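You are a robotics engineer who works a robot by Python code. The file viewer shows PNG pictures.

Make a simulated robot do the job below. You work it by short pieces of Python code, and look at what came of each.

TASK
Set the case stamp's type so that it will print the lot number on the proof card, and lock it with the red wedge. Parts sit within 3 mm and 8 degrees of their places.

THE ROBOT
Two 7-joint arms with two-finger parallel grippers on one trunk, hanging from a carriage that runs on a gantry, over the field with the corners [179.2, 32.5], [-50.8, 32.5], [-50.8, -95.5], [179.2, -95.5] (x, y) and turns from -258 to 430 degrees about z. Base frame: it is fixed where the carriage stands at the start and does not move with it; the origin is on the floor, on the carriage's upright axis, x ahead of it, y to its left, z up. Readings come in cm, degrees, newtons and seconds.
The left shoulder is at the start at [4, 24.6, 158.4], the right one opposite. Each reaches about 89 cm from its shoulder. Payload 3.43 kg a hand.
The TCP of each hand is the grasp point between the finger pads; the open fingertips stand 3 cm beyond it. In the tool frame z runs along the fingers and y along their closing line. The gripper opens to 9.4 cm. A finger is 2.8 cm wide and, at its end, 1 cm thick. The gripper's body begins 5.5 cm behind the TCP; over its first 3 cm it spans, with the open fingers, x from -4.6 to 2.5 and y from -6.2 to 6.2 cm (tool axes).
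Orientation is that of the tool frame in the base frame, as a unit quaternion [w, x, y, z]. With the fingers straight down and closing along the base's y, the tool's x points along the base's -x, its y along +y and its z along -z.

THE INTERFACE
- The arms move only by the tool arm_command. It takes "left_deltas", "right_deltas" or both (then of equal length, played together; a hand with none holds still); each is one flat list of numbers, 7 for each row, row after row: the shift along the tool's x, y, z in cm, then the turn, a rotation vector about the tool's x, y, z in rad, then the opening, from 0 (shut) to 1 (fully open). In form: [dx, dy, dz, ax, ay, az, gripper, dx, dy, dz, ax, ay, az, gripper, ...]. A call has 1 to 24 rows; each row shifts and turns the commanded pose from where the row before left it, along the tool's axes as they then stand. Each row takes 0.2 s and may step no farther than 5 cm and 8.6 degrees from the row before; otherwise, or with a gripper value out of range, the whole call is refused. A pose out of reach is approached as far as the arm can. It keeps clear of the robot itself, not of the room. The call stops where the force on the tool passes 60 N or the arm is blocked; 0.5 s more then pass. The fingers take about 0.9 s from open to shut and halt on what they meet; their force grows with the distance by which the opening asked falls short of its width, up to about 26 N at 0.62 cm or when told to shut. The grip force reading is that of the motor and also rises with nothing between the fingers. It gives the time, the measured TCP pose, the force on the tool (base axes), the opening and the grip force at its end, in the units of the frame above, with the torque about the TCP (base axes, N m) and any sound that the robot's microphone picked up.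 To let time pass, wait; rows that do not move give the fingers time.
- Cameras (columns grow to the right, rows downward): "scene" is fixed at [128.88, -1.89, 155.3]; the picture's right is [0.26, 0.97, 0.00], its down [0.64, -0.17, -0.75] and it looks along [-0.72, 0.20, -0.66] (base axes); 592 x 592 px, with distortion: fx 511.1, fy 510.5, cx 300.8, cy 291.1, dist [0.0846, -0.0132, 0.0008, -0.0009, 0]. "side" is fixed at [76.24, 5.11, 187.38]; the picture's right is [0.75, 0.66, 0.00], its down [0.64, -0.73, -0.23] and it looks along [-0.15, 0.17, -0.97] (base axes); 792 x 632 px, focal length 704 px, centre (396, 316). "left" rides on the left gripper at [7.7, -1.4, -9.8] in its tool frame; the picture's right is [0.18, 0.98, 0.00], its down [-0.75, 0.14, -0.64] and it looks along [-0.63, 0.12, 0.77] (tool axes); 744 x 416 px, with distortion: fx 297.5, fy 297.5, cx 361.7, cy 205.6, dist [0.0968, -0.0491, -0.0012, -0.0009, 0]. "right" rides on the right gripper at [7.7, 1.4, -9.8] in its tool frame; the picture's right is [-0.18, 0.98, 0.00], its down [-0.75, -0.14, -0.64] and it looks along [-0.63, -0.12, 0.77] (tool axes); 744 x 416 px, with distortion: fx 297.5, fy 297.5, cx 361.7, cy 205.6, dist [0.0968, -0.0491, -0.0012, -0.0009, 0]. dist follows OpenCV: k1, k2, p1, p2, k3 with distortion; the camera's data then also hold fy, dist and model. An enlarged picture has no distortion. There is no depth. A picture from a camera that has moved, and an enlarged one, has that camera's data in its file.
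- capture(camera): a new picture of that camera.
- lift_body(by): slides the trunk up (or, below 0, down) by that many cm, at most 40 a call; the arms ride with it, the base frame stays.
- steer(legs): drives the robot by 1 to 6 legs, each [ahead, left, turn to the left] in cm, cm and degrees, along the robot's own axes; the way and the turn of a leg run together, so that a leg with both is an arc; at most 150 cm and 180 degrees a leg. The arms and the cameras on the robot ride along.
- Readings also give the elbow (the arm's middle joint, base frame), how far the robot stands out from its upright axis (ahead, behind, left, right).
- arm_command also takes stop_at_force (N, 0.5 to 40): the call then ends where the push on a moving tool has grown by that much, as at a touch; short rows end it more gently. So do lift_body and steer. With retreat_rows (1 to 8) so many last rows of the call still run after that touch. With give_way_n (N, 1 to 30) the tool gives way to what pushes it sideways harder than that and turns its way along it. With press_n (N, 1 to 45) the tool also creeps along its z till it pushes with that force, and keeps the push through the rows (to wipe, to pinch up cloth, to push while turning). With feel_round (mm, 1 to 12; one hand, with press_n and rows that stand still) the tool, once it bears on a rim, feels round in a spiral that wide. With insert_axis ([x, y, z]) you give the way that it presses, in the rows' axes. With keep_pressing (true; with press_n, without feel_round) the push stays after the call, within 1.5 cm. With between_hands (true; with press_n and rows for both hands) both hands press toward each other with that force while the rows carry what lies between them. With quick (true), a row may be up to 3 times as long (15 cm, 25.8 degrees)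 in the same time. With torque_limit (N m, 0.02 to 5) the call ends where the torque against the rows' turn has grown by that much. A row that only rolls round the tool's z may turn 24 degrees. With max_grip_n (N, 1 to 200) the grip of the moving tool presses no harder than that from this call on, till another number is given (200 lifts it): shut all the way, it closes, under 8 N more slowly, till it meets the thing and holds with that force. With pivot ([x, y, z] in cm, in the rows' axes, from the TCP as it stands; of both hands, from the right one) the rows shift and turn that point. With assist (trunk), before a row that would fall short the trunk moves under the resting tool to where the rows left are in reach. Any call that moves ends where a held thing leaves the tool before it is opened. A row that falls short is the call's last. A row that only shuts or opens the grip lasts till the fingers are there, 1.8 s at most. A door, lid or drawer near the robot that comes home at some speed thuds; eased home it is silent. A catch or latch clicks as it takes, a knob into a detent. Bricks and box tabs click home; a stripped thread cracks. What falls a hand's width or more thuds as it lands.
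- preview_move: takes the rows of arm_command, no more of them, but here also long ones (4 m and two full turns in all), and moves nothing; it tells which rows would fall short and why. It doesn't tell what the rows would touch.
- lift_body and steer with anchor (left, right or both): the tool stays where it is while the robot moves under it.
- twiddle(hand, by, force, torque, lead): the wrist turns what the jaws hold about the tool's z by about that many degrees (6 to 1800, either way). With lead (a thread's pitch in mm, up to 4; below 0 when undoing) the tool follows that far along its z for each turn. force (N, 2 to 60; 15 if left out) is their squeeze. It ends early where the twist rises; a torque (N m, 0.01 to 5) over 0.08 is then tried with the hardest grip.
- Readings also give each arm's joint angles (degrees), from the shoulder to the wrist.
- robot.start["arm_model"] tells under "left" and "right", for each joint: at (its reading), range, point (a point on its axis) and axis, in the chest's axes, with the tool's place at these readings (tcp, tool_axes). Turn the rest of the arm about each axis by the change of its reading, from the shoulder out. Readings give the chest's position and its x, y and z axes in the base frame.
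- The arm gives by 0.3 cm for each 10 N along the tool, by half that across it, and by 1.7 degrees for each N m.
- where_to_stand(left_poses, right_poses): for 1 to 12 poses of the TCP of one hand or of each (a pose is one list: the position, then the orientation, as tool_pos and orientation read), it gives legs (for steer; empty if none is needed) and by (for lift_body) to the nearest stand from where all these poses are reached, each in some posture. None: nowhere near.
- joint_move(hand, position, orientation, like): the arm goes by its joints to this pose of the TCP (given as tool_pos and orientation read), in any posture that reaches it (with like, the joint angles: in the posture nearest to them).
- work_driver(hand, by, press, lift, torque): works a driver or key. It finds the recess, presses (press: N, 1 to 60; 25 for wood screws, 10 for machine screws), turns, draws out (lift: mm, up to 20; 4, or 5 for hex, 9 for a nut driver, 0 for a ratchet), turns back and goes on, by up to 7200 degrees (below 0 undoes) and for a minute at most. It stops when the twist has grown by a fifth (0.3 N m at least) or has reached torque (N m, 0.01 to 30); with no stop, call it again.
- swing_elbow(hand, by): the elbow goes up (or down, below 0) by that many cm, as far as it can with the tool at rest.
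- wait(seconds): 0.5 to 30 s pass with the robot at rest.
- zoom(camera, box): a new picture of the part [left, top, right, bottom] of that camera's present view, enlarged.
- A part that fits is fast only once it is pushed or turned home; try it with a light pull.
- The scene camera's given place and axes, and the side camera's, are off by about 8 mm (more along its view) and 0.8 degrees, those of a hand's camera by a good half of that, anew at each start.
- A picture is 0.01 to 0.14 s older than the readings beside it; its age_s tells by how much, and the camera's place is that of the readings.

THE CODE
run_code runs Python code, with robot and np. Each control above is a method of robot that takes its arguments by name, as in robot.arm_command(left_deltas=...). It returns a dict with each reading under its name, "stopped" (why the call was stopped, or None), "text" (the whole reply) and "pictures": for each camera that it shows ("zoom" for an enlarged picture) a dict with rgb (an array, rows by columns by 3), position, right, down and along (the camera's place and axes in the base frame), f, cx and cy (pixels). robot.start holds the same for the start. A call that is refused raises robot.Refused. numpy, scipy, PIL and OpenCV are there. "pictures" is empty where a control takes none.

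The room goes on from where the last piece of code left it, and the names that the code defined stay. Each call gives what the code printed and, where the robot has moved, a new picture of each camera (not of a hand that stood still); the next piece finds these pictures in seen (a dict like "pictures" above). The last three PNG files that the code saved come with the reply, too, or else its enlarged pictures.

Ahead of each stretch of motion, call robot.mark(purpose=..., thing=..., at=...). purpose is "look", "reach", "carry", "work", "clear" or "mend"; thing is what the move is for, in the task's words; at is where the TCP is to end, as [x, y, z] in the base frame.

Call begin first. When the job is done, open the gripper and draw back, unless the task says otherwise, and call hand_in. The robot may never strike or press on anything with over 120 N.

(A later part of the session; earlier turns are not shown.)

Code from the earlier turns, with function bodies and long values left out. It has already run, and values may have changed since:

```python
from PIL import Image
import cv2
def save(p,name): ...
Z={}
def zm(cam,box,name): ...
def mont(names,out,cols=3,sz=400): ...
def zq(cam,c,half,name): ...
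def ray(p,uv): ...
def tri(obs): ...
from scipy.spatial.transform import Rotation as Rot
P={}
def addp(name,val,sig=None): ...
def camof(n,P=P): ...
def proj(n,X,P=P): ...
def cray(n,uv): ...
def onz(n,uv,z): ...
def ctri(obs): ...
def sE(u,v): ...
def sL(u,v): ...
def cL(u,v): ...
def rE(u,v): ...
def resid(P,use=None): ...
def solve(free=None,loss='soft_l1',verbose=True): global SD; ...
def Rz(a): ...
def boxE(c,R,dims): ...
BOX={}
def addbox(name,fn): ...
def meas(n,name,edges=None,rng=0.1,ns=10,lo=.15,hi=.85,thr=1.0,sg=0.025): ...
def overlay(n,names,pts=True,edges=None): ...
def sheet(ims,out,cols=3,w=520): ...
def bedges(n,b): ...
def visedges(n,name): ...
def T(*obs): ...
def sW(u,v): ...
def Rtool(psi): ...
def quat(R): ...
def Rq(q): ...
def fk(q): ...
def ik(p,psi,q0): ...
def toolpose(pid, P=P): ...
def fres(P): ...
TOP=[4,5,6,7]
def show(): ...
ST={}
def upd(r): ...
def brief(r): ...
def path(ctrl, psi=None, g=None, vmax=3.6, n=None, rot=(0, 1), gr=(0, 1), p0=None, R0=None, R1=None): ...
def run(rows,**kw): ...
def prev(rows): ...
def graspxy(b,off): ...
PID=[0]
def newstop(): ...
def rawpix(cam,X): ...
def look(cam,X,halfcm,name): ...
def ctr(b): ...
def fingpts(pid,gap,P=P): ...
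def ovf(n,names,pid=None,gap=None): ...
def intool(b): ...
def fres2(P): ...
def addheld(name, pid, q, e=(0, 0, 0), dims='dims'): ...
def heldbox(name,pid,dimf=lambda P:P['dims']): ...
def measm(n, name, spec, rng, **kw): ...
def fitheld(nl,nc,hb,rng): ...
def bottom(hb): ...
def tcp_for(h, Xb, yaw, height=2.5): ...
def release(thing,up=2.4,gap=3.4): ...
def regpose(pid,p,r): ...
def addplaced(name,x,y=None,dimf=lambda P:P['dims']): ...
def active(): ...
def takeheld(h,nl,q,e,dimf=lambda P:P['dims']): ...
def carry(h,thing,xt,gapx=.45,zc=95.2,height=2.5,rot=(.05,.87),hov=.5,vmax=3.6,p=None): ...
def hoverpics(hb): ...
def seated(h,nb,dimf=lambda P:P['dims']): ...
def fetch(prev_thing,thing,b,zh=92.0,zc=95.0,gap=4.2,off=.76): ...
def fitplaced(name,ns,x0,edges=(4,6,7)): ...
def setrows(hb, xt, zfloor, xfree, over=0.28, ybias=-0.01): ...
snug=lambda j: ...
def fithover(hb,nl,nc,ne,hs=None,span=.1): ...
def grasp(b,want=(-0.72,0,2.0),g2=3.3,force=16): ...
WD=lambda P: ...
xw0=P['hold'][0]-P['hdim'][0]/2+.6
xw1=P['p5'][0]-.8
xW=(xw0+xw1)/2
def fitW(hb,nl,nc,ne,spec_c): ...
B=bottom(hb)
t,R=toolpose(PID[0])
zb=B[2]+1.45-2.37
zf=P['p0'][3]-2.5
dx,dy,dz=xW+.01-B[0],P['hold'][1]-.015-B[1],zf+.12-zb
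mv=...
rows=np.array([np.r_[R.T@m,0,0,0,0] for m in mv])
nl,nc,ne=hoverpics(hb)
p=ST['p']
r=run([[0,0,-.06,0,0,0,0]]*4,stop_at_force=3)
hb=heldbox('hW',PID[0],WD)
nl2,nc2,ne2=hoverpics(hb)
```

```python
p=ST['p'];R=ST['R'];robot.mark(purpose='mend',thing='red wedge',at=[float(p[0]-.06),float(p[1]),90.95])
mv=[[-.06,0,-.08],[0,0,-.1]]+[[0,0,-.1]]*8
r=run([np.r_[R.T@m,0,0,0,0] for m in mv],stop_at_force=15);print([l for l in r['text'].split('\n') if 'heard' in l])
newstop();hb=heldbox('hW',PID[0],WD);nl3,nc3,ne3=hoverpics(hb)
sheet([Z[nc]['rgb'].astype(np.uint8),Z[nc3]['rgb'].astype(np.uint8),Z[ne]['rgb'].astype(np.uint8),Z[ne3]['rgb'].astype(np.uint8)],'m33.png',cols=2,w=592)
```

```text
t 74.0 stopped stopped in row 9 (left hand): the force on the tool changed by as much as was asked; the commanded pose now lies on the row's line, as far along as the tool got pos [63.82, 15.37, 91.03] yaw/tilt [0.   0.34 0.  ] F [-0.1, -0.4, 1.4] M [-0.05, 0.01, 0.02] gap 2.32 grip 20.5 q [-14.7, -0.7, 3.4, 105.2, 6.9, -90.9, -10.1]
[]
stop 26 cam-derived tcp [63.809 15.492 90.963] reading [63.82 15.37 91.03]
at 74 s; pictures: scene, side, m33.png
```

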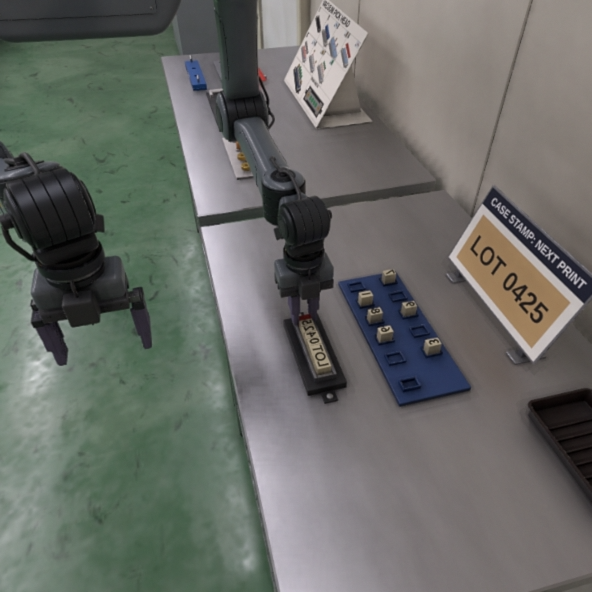

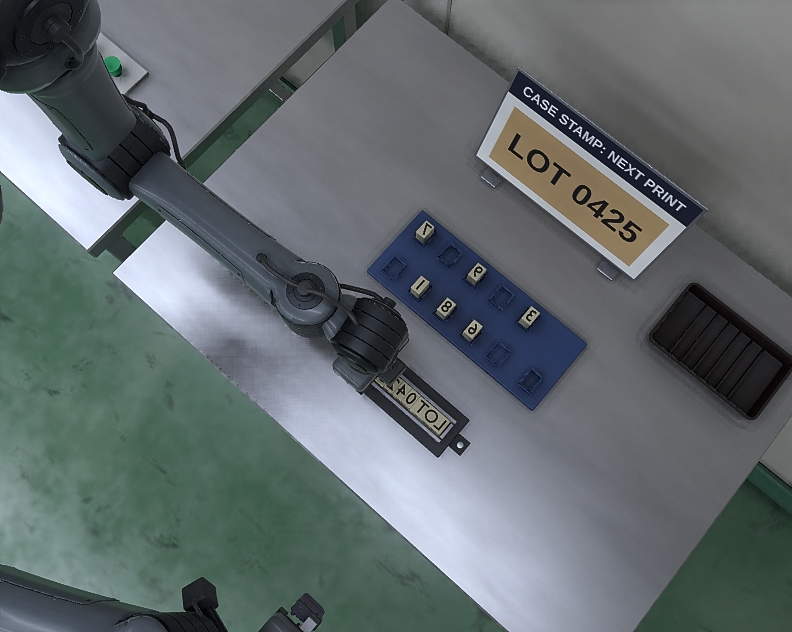

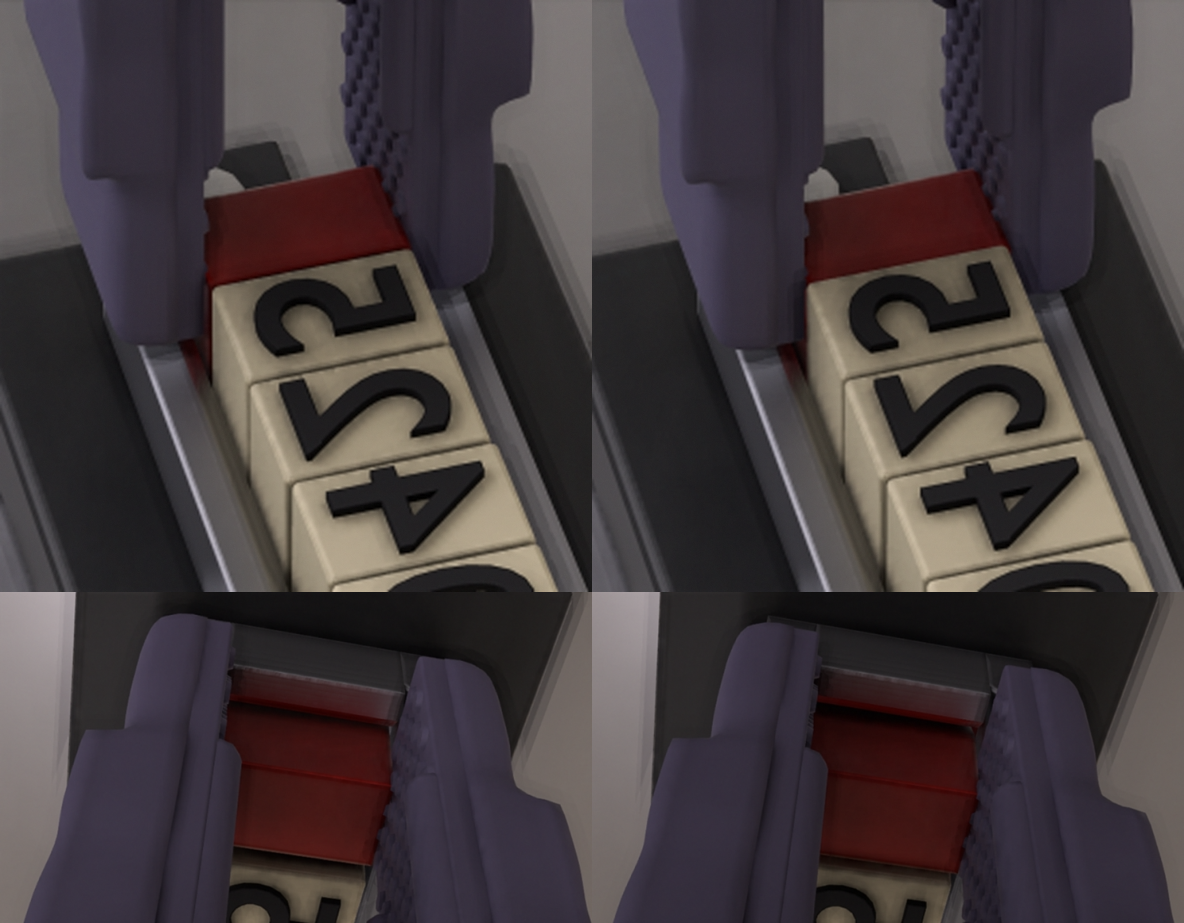

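```python
res={}
for i,(a_,b_,c_) in {24:(nl,nc,ne),25:(nl2,nc2,ne2),26:(nl3,nc3,ne3)}.items():
    h='hW%d'%i;addp(h,P['hW'],[.05,.02,.05,.003,.015,.003]);hb_=heldbox(h,i,WD)
    for rng in (.15,.07,.04):
        measm(c_,hb_,{7:(.25,.75),5:(.3,.8)},min(rng,.07),ns=14);measm(b_,hb_,{7:(.25,.75)},rng,ns=14)
        measm(c_,'rails',{7:(.27,.73)},rng,ns=14)
        solve(free=[h,'pose_left_%d'%i],verbose=False)
    c,Rb,d=BOX[hb_](P);res[i]=hb_
    print(i,'top',c+Rb@[0,0,1.45],'foot',c+Rb@[0,0,-.92],'rot',np.degrees(Rot.from_matrix(Rb).as_euler('ZYX')),P[h],toolpose(i)[0])
print(xw0,xw1)
sheet([overlay(n_,[res[i]]+(['rails'] if n_[0]=='l' else []),edges=TOP) for i,ns in {24:(nc,ne),25:(nc2,ne2),26:(nc3,ne3)}.items() for n_ in ns],'m34.png',cols=2,w=600)
```

```text
24 top [64.472 15.507 88.987] foot [64.465 15.5   86.616] rot [ 0.216  0.167 -0.165] [-0.778 -0.024  2.009  0.001 -0.003  0.   ] [63.706 15.534 91.001]
25 top [64.529 15.536 89.209] foot [64.519 15.536 86.838] rot [0.067 0.226 0.01 ] [-0.784 -0.024  2.012  0.001 -0.003 -0.   ] [63.759 15.558 91.226]
26 top [64.602 15.389 88.974] foot [64.589 15.386 86.604] rot [ 0.083  0.287 -0.058] [-0.8   -0.024  2.038  0.002 -0.001 -0.   ] [63.814 15.414 91.016]
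63.61826288195314 65.29503019309261
at 74 s; pictures: m34.png
```

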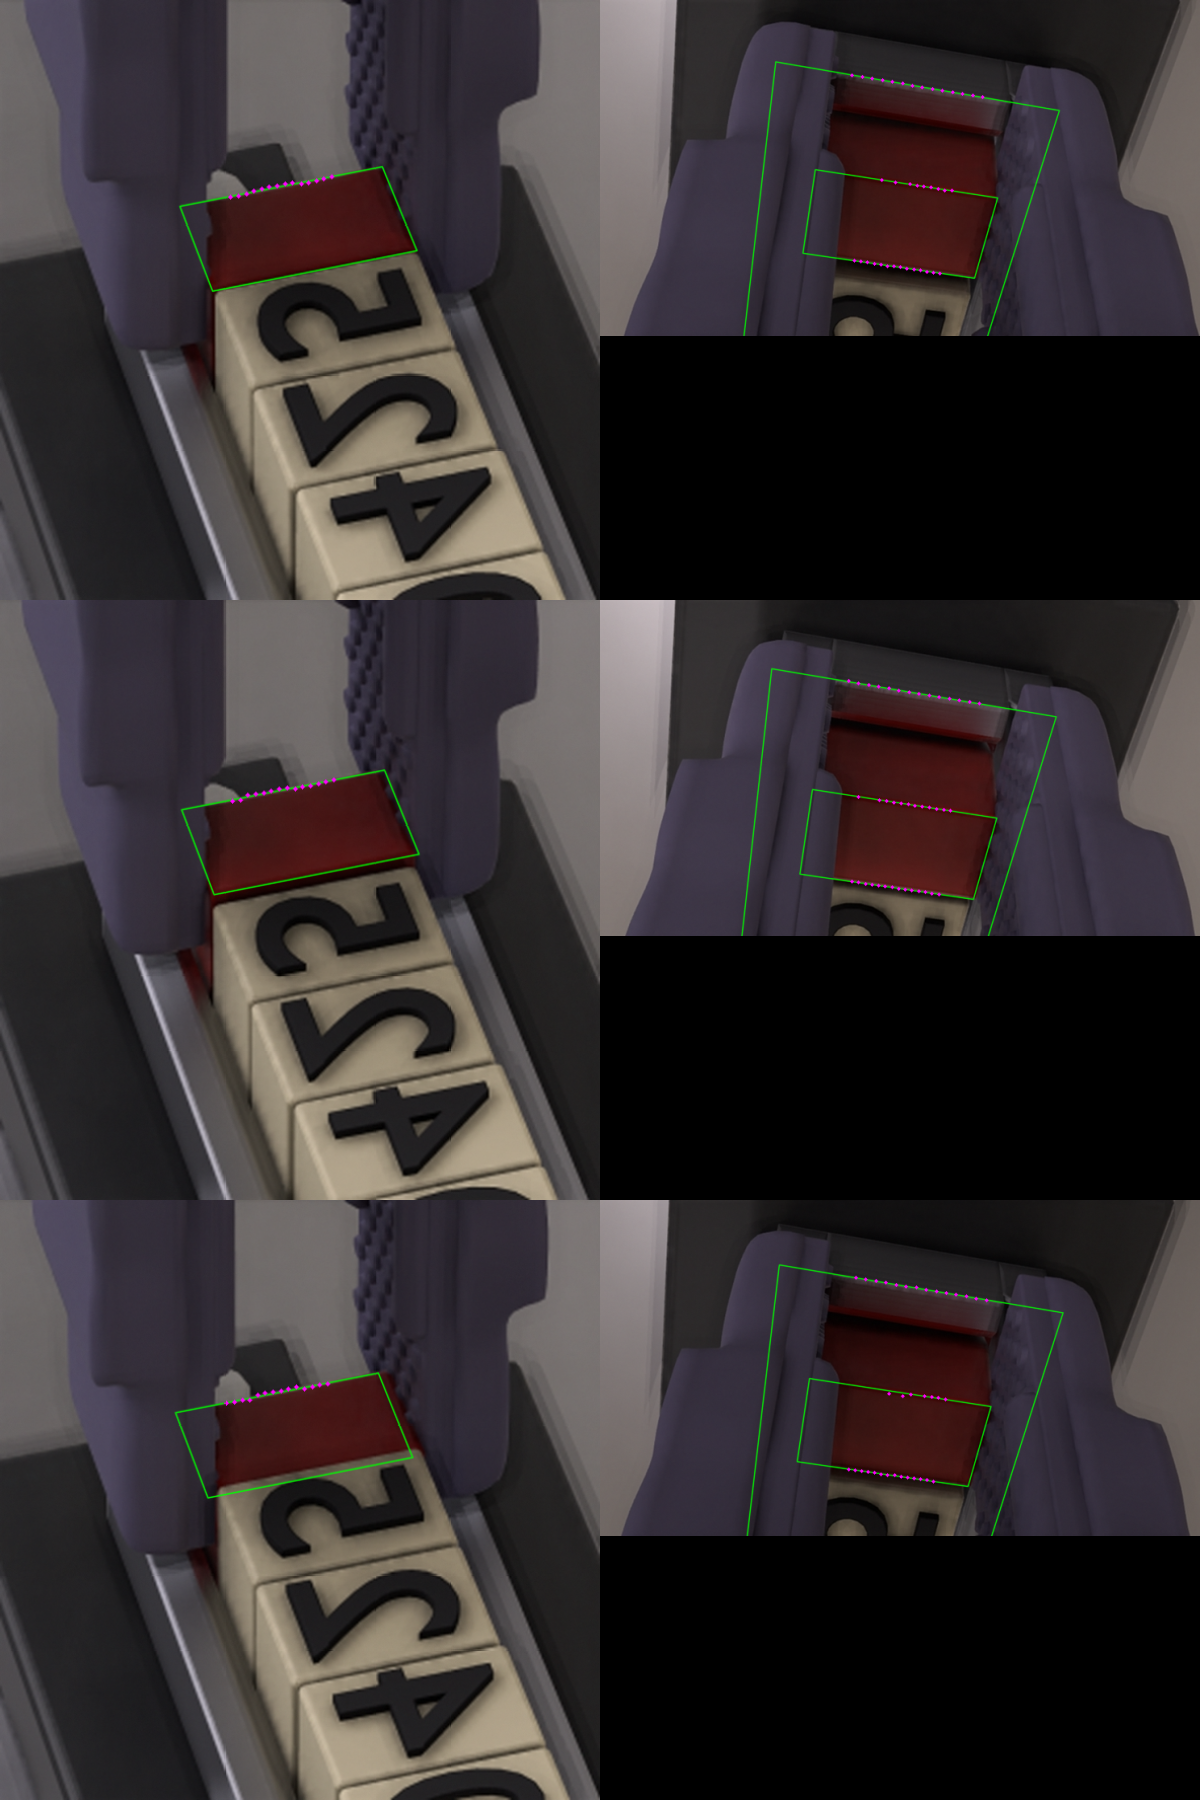

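```python
p=ST['p'];R=ST['R'];robot.mark(purpose='mend',thing='red wedge',at=[63.65,15.52,90.95])
mv=[[-.09,0,.1],[-.07,0,.25],[0,0,.35],[0,0,.3]]
r=run([np.r_[R.T@m,0,0,0,0] for m in mv],stop_at_force=8);print([l for l in r['text'].split('\n') if 'heard' in l])
def measW():
    newstop();i=PID[0];h='hW%d'%i;addp(h,P['hW26'],[.05,.02,.05,.003,.015,.003]);hb_=heldbox(h,i,WD);a_,b_,c_=hoverpics(hb_)
    for rng in (.15,.07,.04):
        measm(c_,hb_,{7:(.25,.75),5:(.3,.8)},min(rng,.07),ns=14);measm(b_,hb_,{7:(.25,.75),10:(.6,.95),9:(.4,.8)},rng,ns=14)
        measm(c_,'rails',{7:(.27,.73)},rng,ns=14)
        solve(free=[h,'pose_left_%d'%i],verbose=False)
    c,Rb,d=BOX[hb_](P);foot=c+Rb@[0,0,-.92]
    print(i,'top',c+Rb@[0,0,1.45],'foot',foot,'rot',np.degrees(Rot.from_matrix(Rb).as_euler('ZYX')),P[h],toolpose(i)[0])
    sheet([overlay(b_,[hb_]),overlay(c_,[hb_,'rails'],edges=TOP)],'w%d.png'%i,cols=2,w=700)
    return foot
foot=measW()
```

```text
t 75.3 stopped None pos [63.46, 15.43, 91.99] yaw/tilt [0.   0.34 0.11] F [0.0, 0.0, 0.8] M [0.03, -0.02, -0.01] gap 2.32 grip 20.6 q [-15.4, -0.5, 3.1, 107.3, 7.0, -92.3, -9.8]
[]
stop 27 cam-derived tcp [63.403 15.448 91.898] reading [63.46 15.43 91.99]
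27 top [64.248 15.489 89.925] foot [64.198 15.488 87.555] rot [ 0.257  1.178 -0.016] [-0.794 -0.017  2.055  0.003  0.015 -0.   ] [63.464 15.505 91.984]
at 75 s; pictures: scene, left, side, w27.png
```

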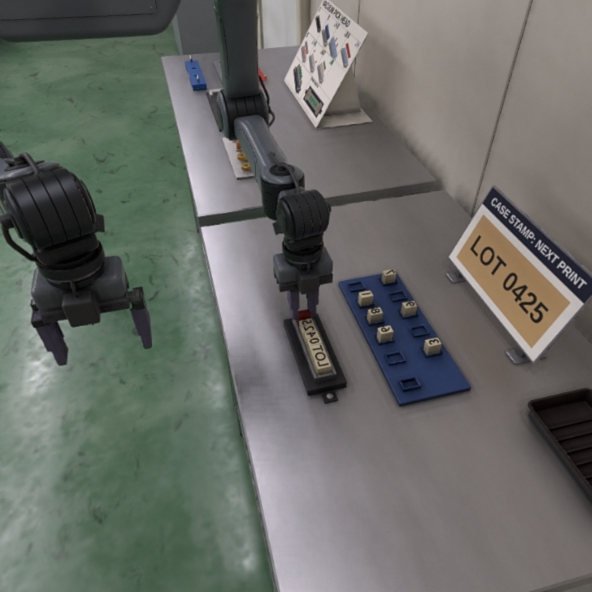

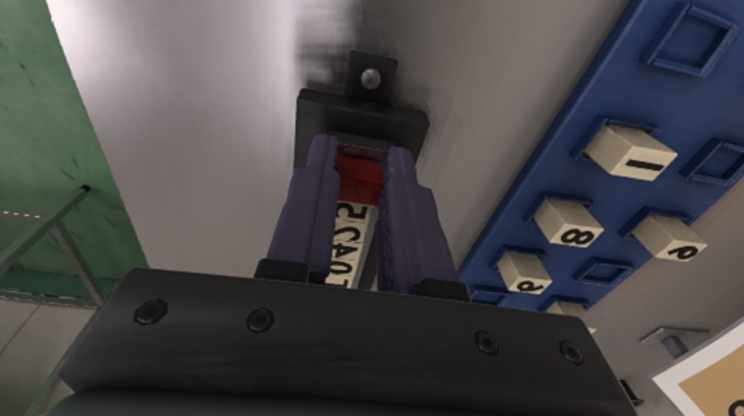

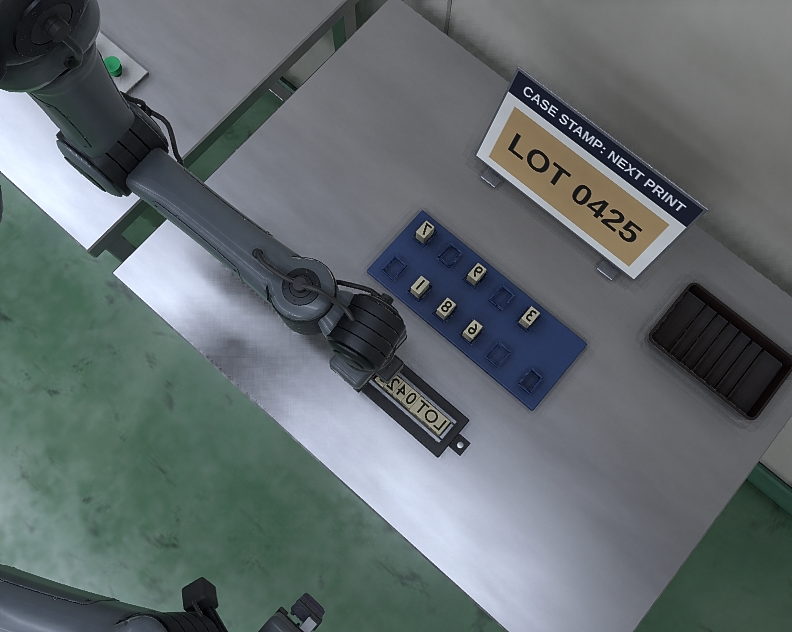

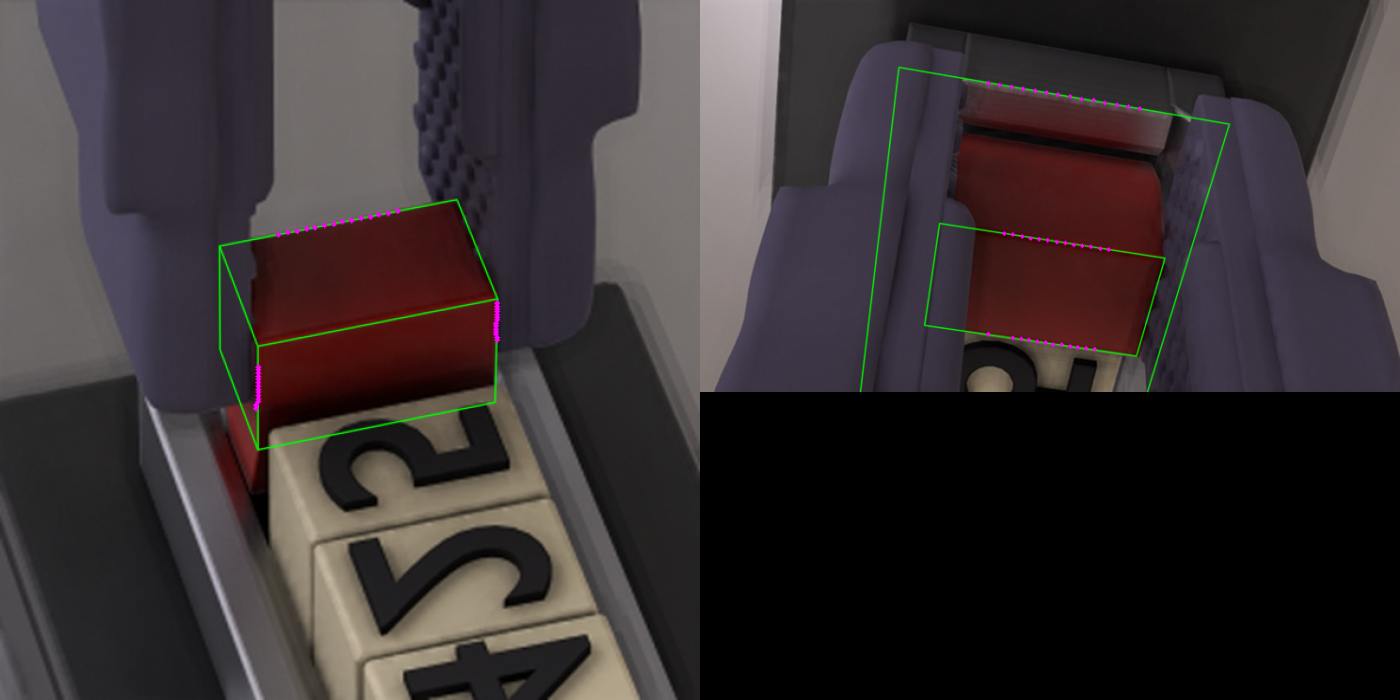

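```python
R=ST['R'];dz=86.61+.12-foot[2]
mv=[[.04,.01,dz*.15],[0,0,dz*.3],[0,0,dz*.27],[0,0,dz*.17],[0,0,dz*.11]]+[[0,0,-.09]]*9
r=run([np.r_[R.T@m,0,0,0,0] for m in mv],stop_at_force=12);print([l for l in r['text'].split('\n') if 'heard' in l])
foot=measW()
```

```text
t 78.3 stopped stopped in row 12 (left hand): the force on the tool changed by as much as was asked; the commanded pose now lies on the row's line, as far along as the tool got pos [63.68, 15.44, 91.01] yaw/tilt [-0.11  0.34 -0.11] F [0.0, -0.8, 0.1] M [-0.02, 0.01, -0.01] gap 2.32 grip 20.0 q [-14.9, -0.9, 3.6, 105.4, 6.8, -90.8, -10.2]
['heard: snap']
stop 28 cam-derived tcp [63.622 15.526 90.986] reading [63.68 15.44 91.01]
28 top [64.468 15.539 88.986] foot [64.466 15.532 86.616] rot [ 0.238  0.057 -0.174] [-0.794 -0.017  2.035  0.002 -0.001 -0.   ] [63.679 15.561 91.023]
at 78 s; pictures: scene, left, side, w28.png
```

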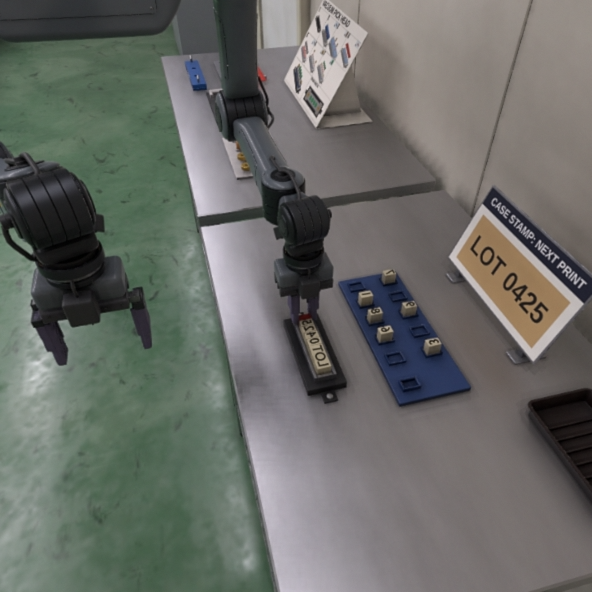

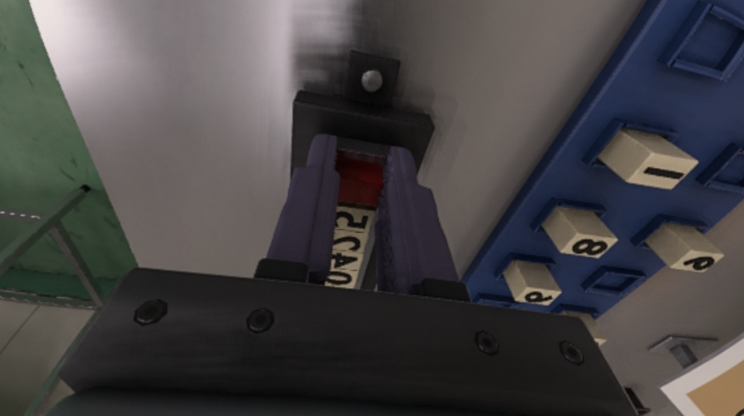

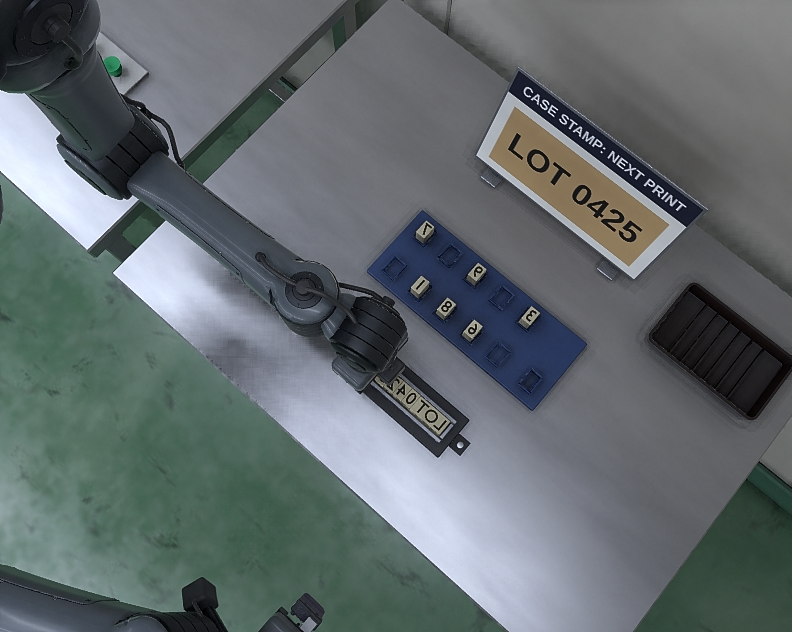

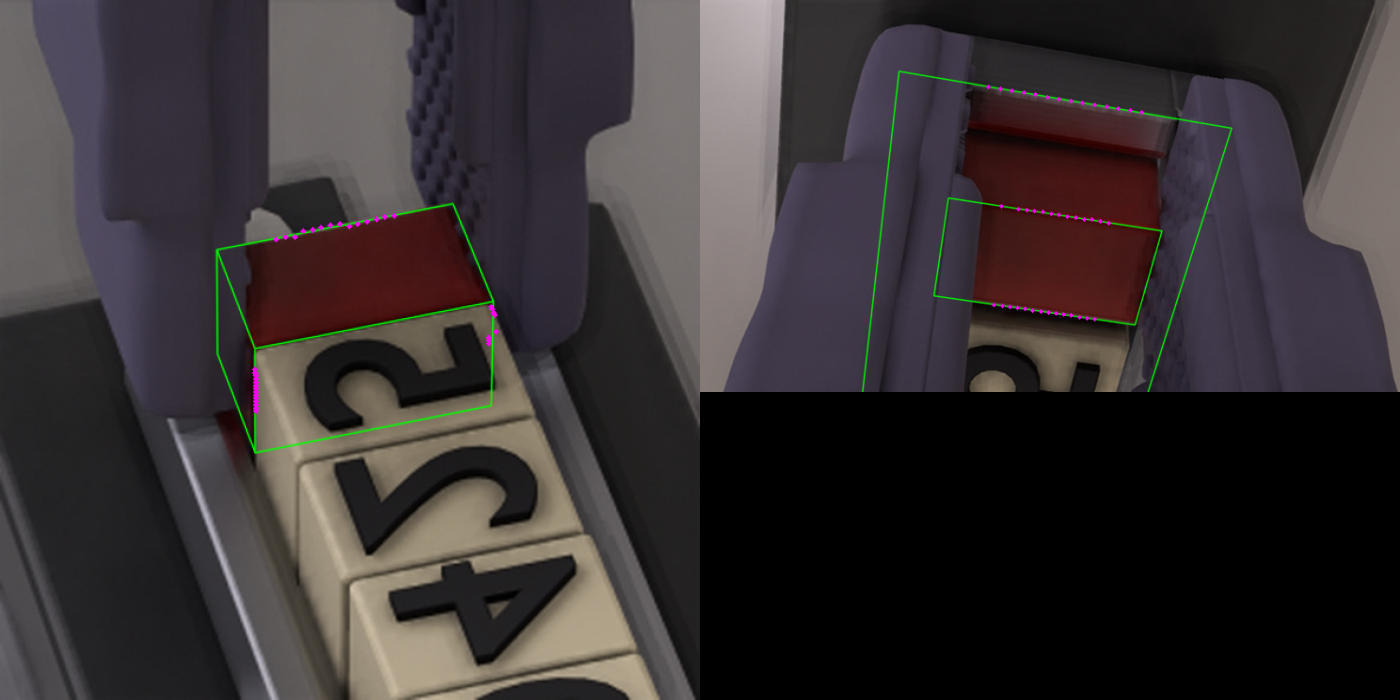

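```python
p=ST['p'].copy();goal=[54.,17.,104.]
robot.mark(purpose='clear',thing='red wedge',at=goal)
g=3.8/9.4;ST['g']=g
rows,pos=path([p+[0,0,4],p+[0,0,8],goal],g=9.4,gr=(.3,.95),vmax=3.2)
rows=np.vstack([[0,0,0,0,0,0,g],rows])
r=run(rows);print([l for l in r['text'].split('\n') if 'heard' in l])
look('side',[70.4,15.5,88.5],7.5,'fin_s');look('scene',[69.5,15.5,88.5],7,'fin_c');look('side',[65.5,15.5,89],3,'fin_s2');look('scene',[65.5,15.5,89],3.2,'fin_c2')
im=Z['fin_s']['rgb'].astype(np.uint8)
M=cv2.getRotationMatrix2D((396,316),40.5,.95);pr=cv2.warpAffine(im,M,(792,632))[180:460,::-1]
Image.fromarray(np.ascontiguousarray(pr)).save('mirror.png')
sheet([Z[n]['rgb'].astype(np.uint8) for n in ['fin_s','fin_s2','fin_c','fin_c2']],'final.png',cols=2,w=700)
```

```text
t 80.3 stopped None pos [62.82, 15.62, 97.75] yaw/tilt [-0.11  0.23 -0.  ] F [-0.1, 0.0, 0.2] M [0.01, -0.01, 0.01] gap 5.5 grip 0.0 q [-16.4, 0.5, 2.9, 117.2, 6.9, -101.0, -9.2]
[]
at 80 s; pictures: scene, left, side, mirror.png, final.png
```

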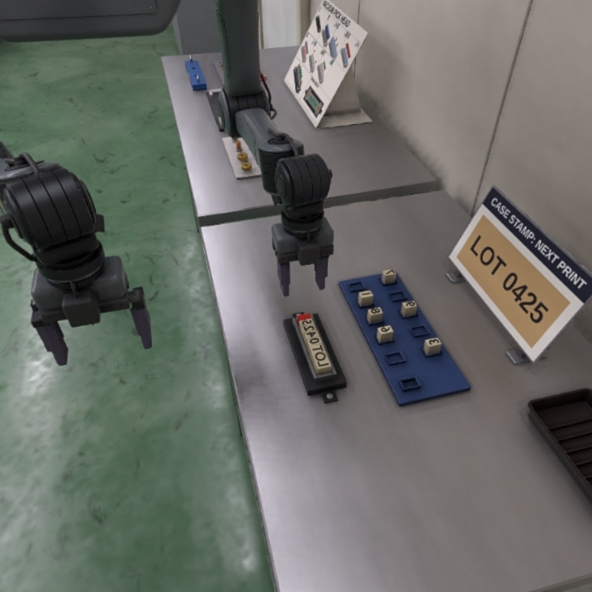

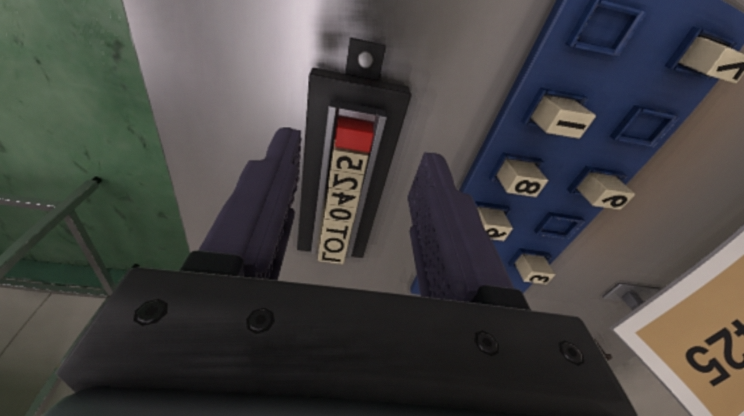

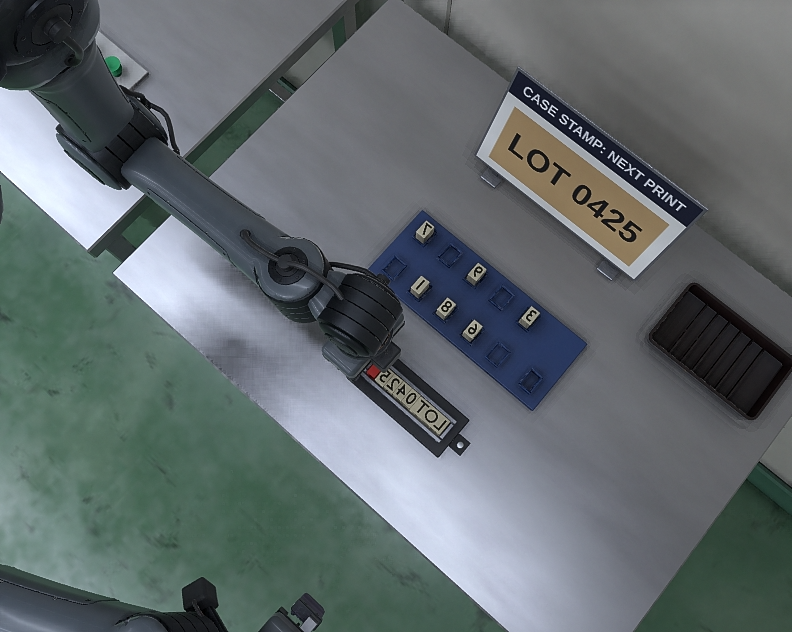

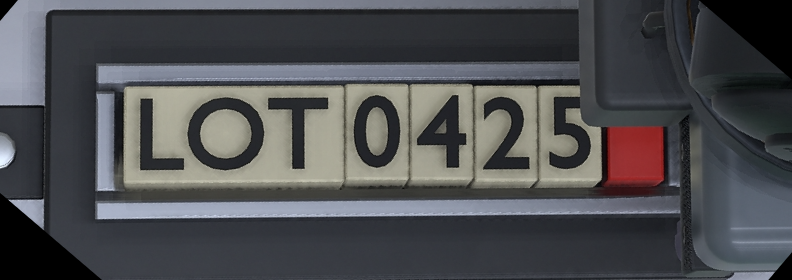

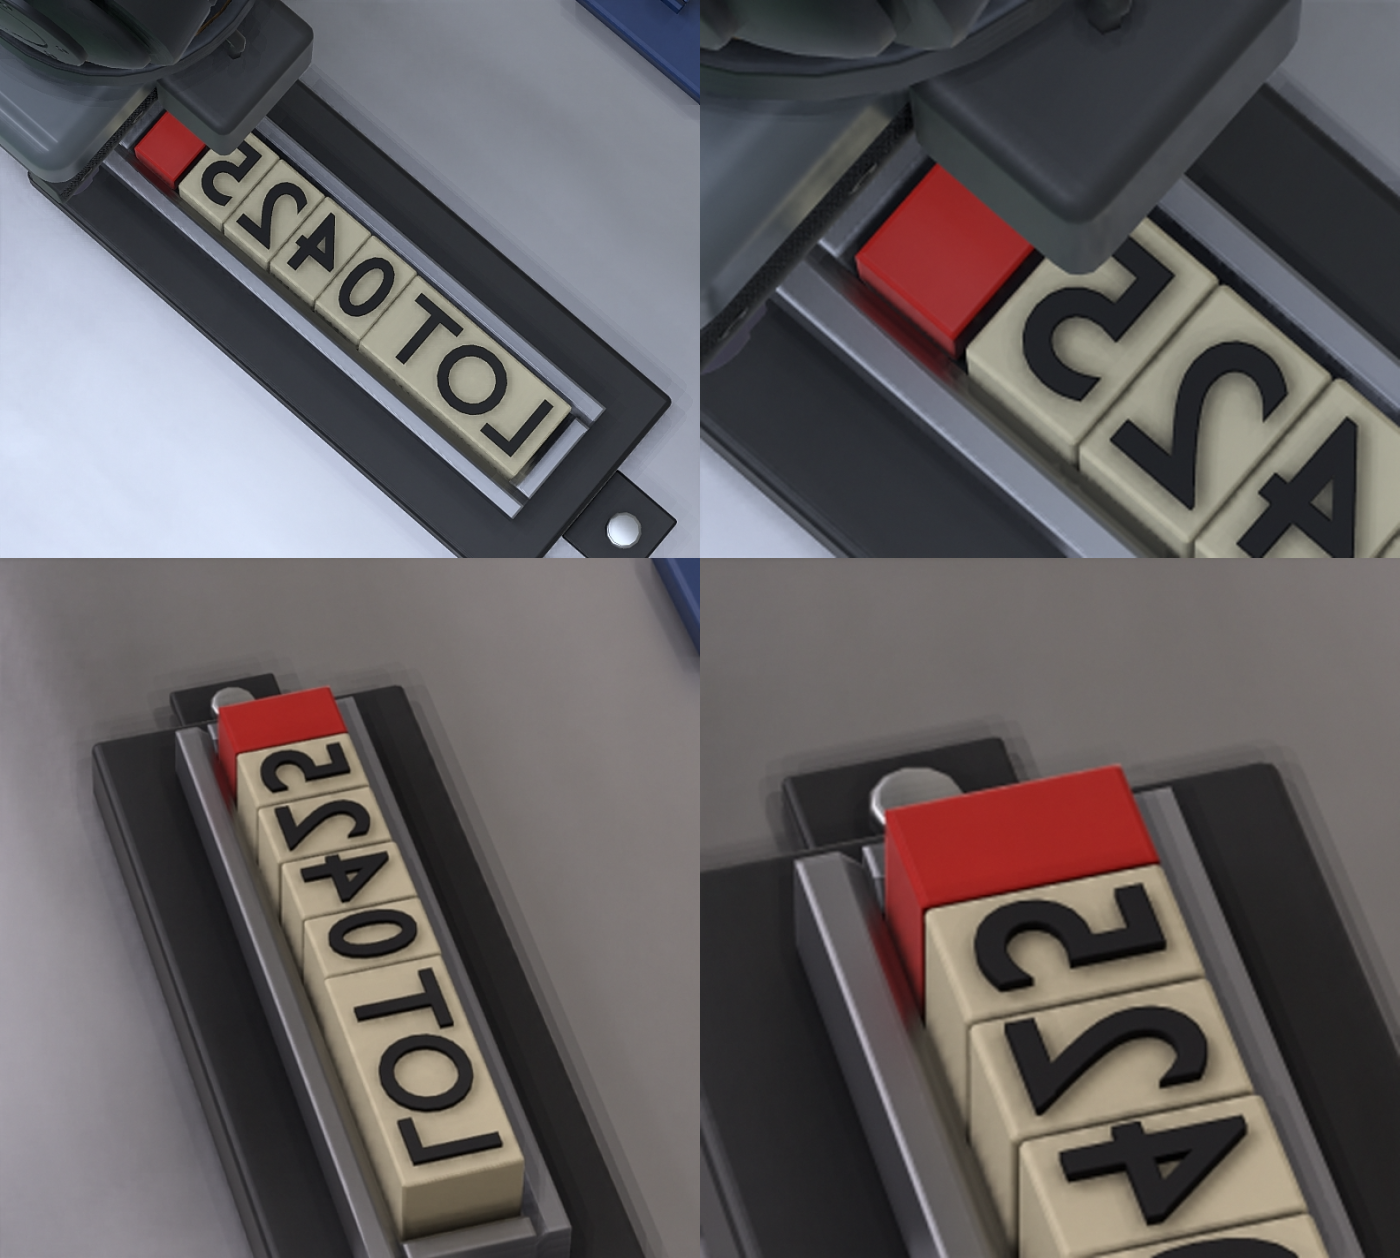

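```python
print(r['text']);print(rows.round(2));print(pos)
addp('pW',[64.47,15.52,0,88.99],[.3,.1,.05,.2]);addbox('pW',lambda P:(np.r_[P['pW'][:2],P['pW'][3]-1.0],Rz(P['pW'][2]),np.r_[P['wdim'],1.0]))
for rng in (.08,.04):
    measm('fin_c2','pW',{7:(.1,.9),6:(.1,.9),8:(.1,.9)},rng);measm('fin_s2','pW',{4:(.1,.9),7:(.5,.95),5:(.05,.45)},rng);solve(free=['pW'],verbose=False)
print(P['pW'])
```

```text
t: 80.3
left_tool_pos: [62.82, 15.62, 97.75]
left_orientation: [-0.002, 0.001, 1.0, 0.0]
left_force: [-0.1, 0.0, 0.2]
left_wrist_torque: [0.01, -0.01, 0.01]
left_finger_gap: 5.5
left_finger_force: 0.0
left_joint angles: [-16.4, 0.5, 2.9, 117.2, 6.9, -101.0, -9.2]
left_elbow: [26.82, 13.11, 113.11]
left hand out of reach, approached as far as the arm can: row 5 (row 5: the arm would meet the robot's body; short by 2.0 cm and 0.0 degrees)
right_tool_pos: [78.44, -15.71, 107.53]
right_orientation: [0.0, 0.002, 1.0, -0.001]
right_force: [0.9, -0.4, 0.6]
right_wrist_torque: [-0.01, 0.01, -0.02]
right_finger_gap: 9.4
right_finger_force: 0.0
right_joint angles: [19.8, -6.9, -26.8, 91.3, 7.8, -112.2, 20.2]
right_elbow: [47.39, -31.28, 115.81]
left joints allow a turn about the tool's z of: [0.0, -210.0]
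trunk travel left (down, up): [-61.7, 16.4]
robot x, y, heading: [29.6, -12.08, -0.3]
stands out: [53.8, 9.4, 32.4, 31.0]
chest position: [29.54, -11.79, 146.31]
chest axes: [[1.0, -0.0035, 0.0], [0.0035, 1.0, 0.0], [0.0, 0.0, 1.0]]
[[ 0.    0.    0.    0.    0.    0.    0.4 ]
 [ 0.   -0.   -0.76  0.    0.    0.    0.4 ]
 [ 0.01 -0.   -2.28  0.    0.    0.    0.4 ]
 [ 0.02 -0.01 -3.05  0.    0.    0.    0.47]
 [ 1.92  0.3  -2.26  0.    0.    0.    0.59]
 [ 2.51  0.39 -1.68  0.    0.    0.    0.7 ]
 [ 2.62  0.41 -1.5   0.    0.    0.    0.82]
 [ 2.    0.32 -1.06  0.    0.    0.    0.93]
 [ 0.67  0.11 -0.34  0.    0.    0.    1.  ]]
[[ 63.68   15.44   91.01 ]
 [ 63.68   15.44   91.771]
 [ 63.68   15.44   94.056]
 [ 63.675  15.441  97.102]
 [ 61.77   15.748  99.377]
 [ 59.272  16.15  101.071]
 [ 56.662  16.571 102.584]
 [ 54.669  16.892 103.653]
 [ 54.     17.    104.   ]]
[64.447 15.511  0.003 88.969]
at 80 s; pictures: none, as the robot has not moved
```

```python
ST['g']=5.5/9.4;goal=[62.5,23.,103.5]
rows,pos=path([ST['p']+[0,1.5,4],goal],g=9.4,gr=(0,.8),vmax=3.2)
t_=robot.preview_move(left_deltas=[float(x) for x in rows.ravel()])['text'];print(len(rows),t_)
if 'every row is in reach' in t_:
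    robot.mark(purpose='clear',thing='red wedge',at=goal);r=run(rows);print([l for l in r['text'].split('\n') if 'heard' in l or 'reach' in l])
    look('side',[70.4,15.5,88.5],7.5,'fin_s');im=Z['fin_s']['rgb'].astype(np.uint8)
    pr=cv2.warpAffine(im,M,(792,632))[180:460,::-1];Image.fromarray(np.ascontiguousarray(pr)).save('mirror2.png')
```

```text
5 left hand would fall short: row 1, 2, 3, 4, 5 (row 1: the arm would meet the robot's body; short by 1.1 cm and 0.0 degrees; another posture of the arm reaches the last pose; with assist the robot looks for a place from which the rows are in reach)
at 80 s; pictures: scene, side
```

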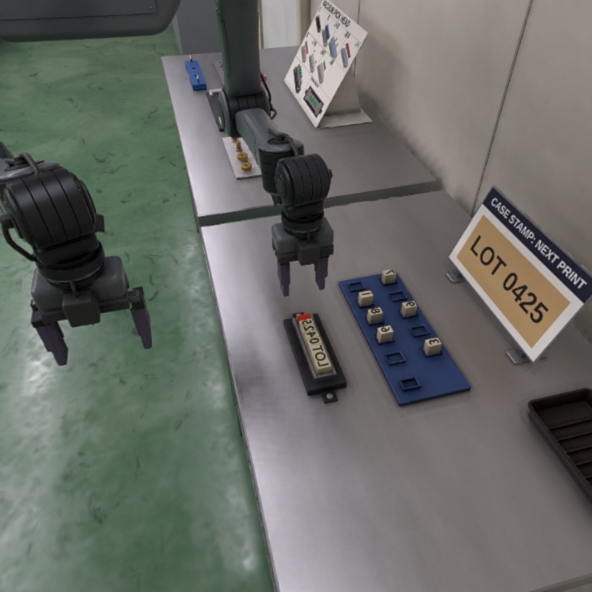

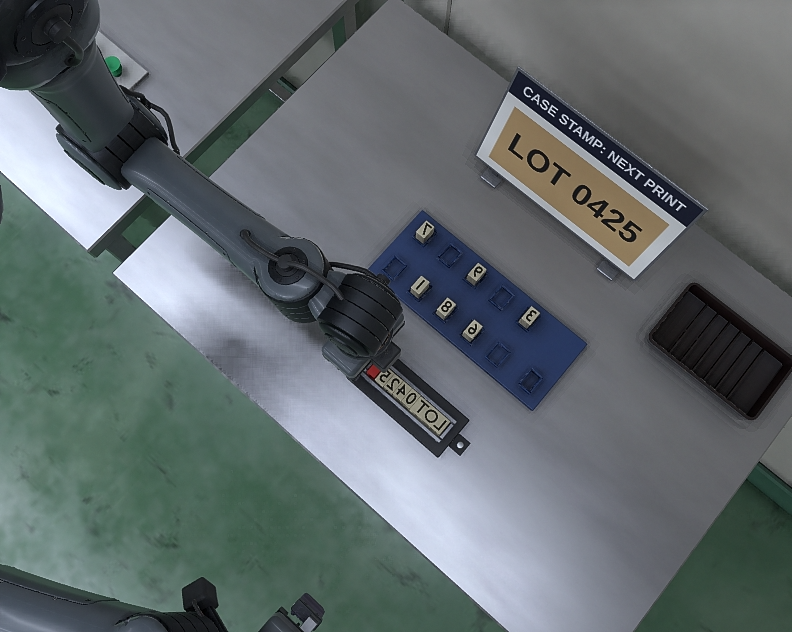

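```python
p=ST['p'];robot.mark(purpose='clear',thing='red wedge',at=[float(p[0]),float(p[1]),float(p[2]+12)])
r=robot.lift_body(by=12);upd(r);brief(r);print([l for l in r['text'].split('\n') if 'heard' in l])
look('side',[70.4,15.5,88.5],7.5,'fin_s');look('scene',[69.5,15.5,88.5],7,'fin_c');im=Z['fin_s']['rgb'].astype(np.uint8)
pr=cv2.warpAffine(im,M,(792,632))[180:460,::-1];Image.fromarray(np.ascontiguousarray(pr)).save('mirror2.png')
save(Z['fin_c'],'final2.png')
```

```text
t 82.3 stopped None pos [62.99, 15.71, 109.63] yaw/tilt [-0.11  0.23 -0.11] F [-0.1, -0.6, 0.4] M [0.06, -0.02, 0.03] gap 5.5 grip 0.1 q [-16.3, -0.3, 4.0, 117.1, 4.4, -101.0, -8.1]
[]
at 82 s; pictures: scene, right, left, side, mirror2.png, final2.png
```

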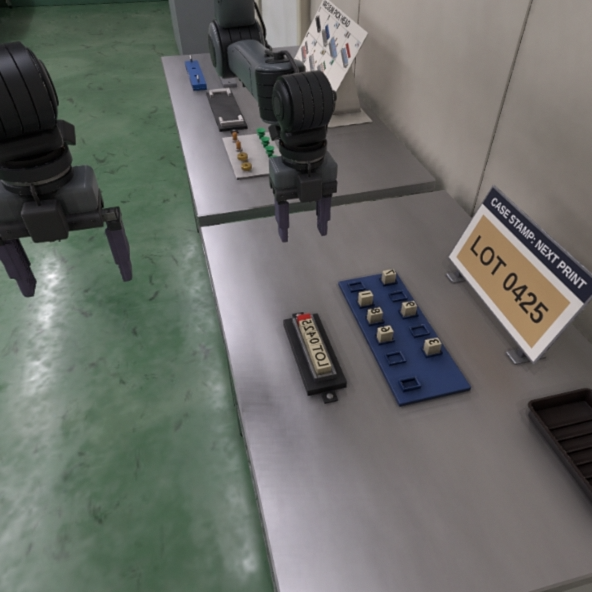

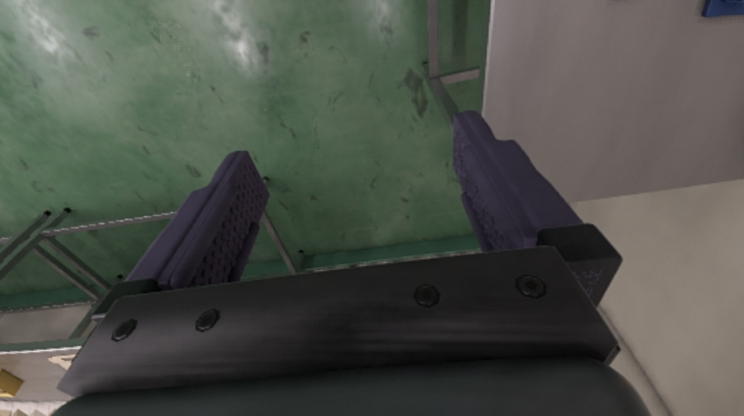

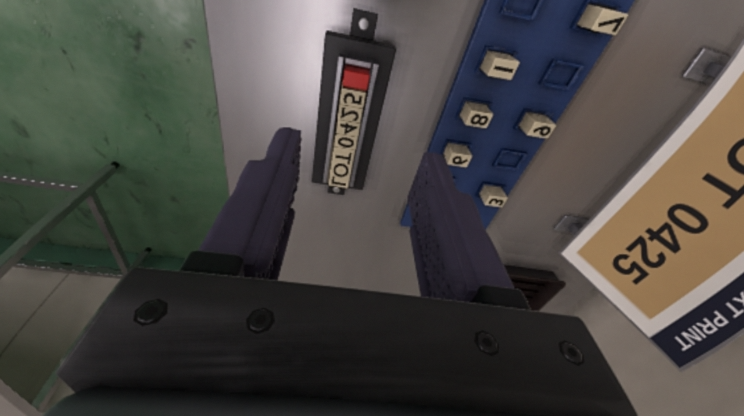

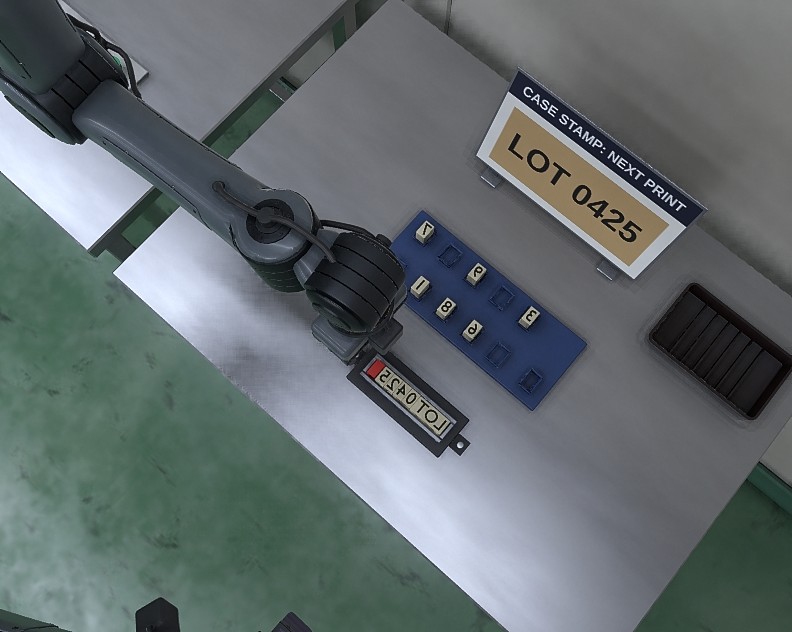

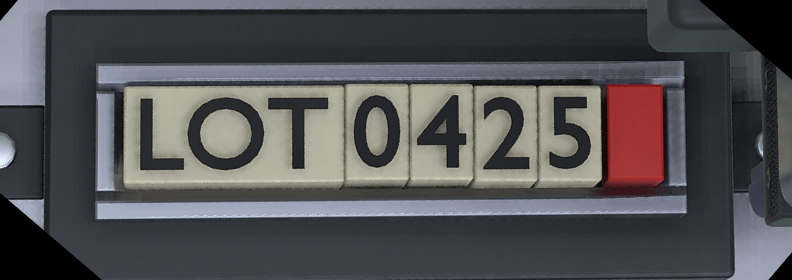

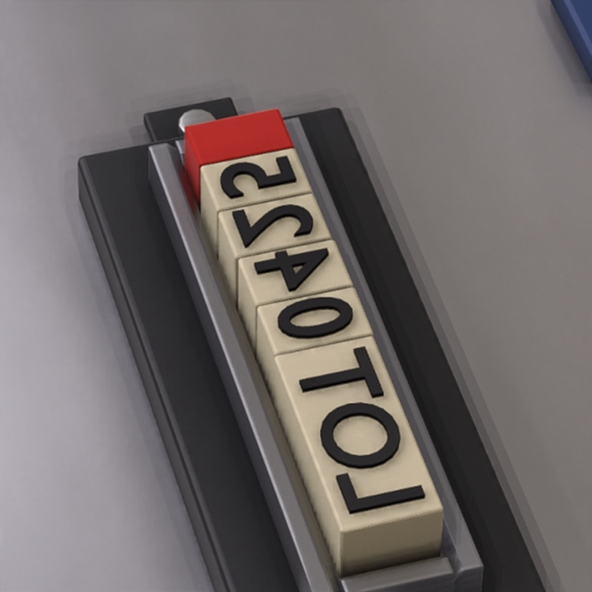

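Request:
hand_in()

```text
Handed in.
```

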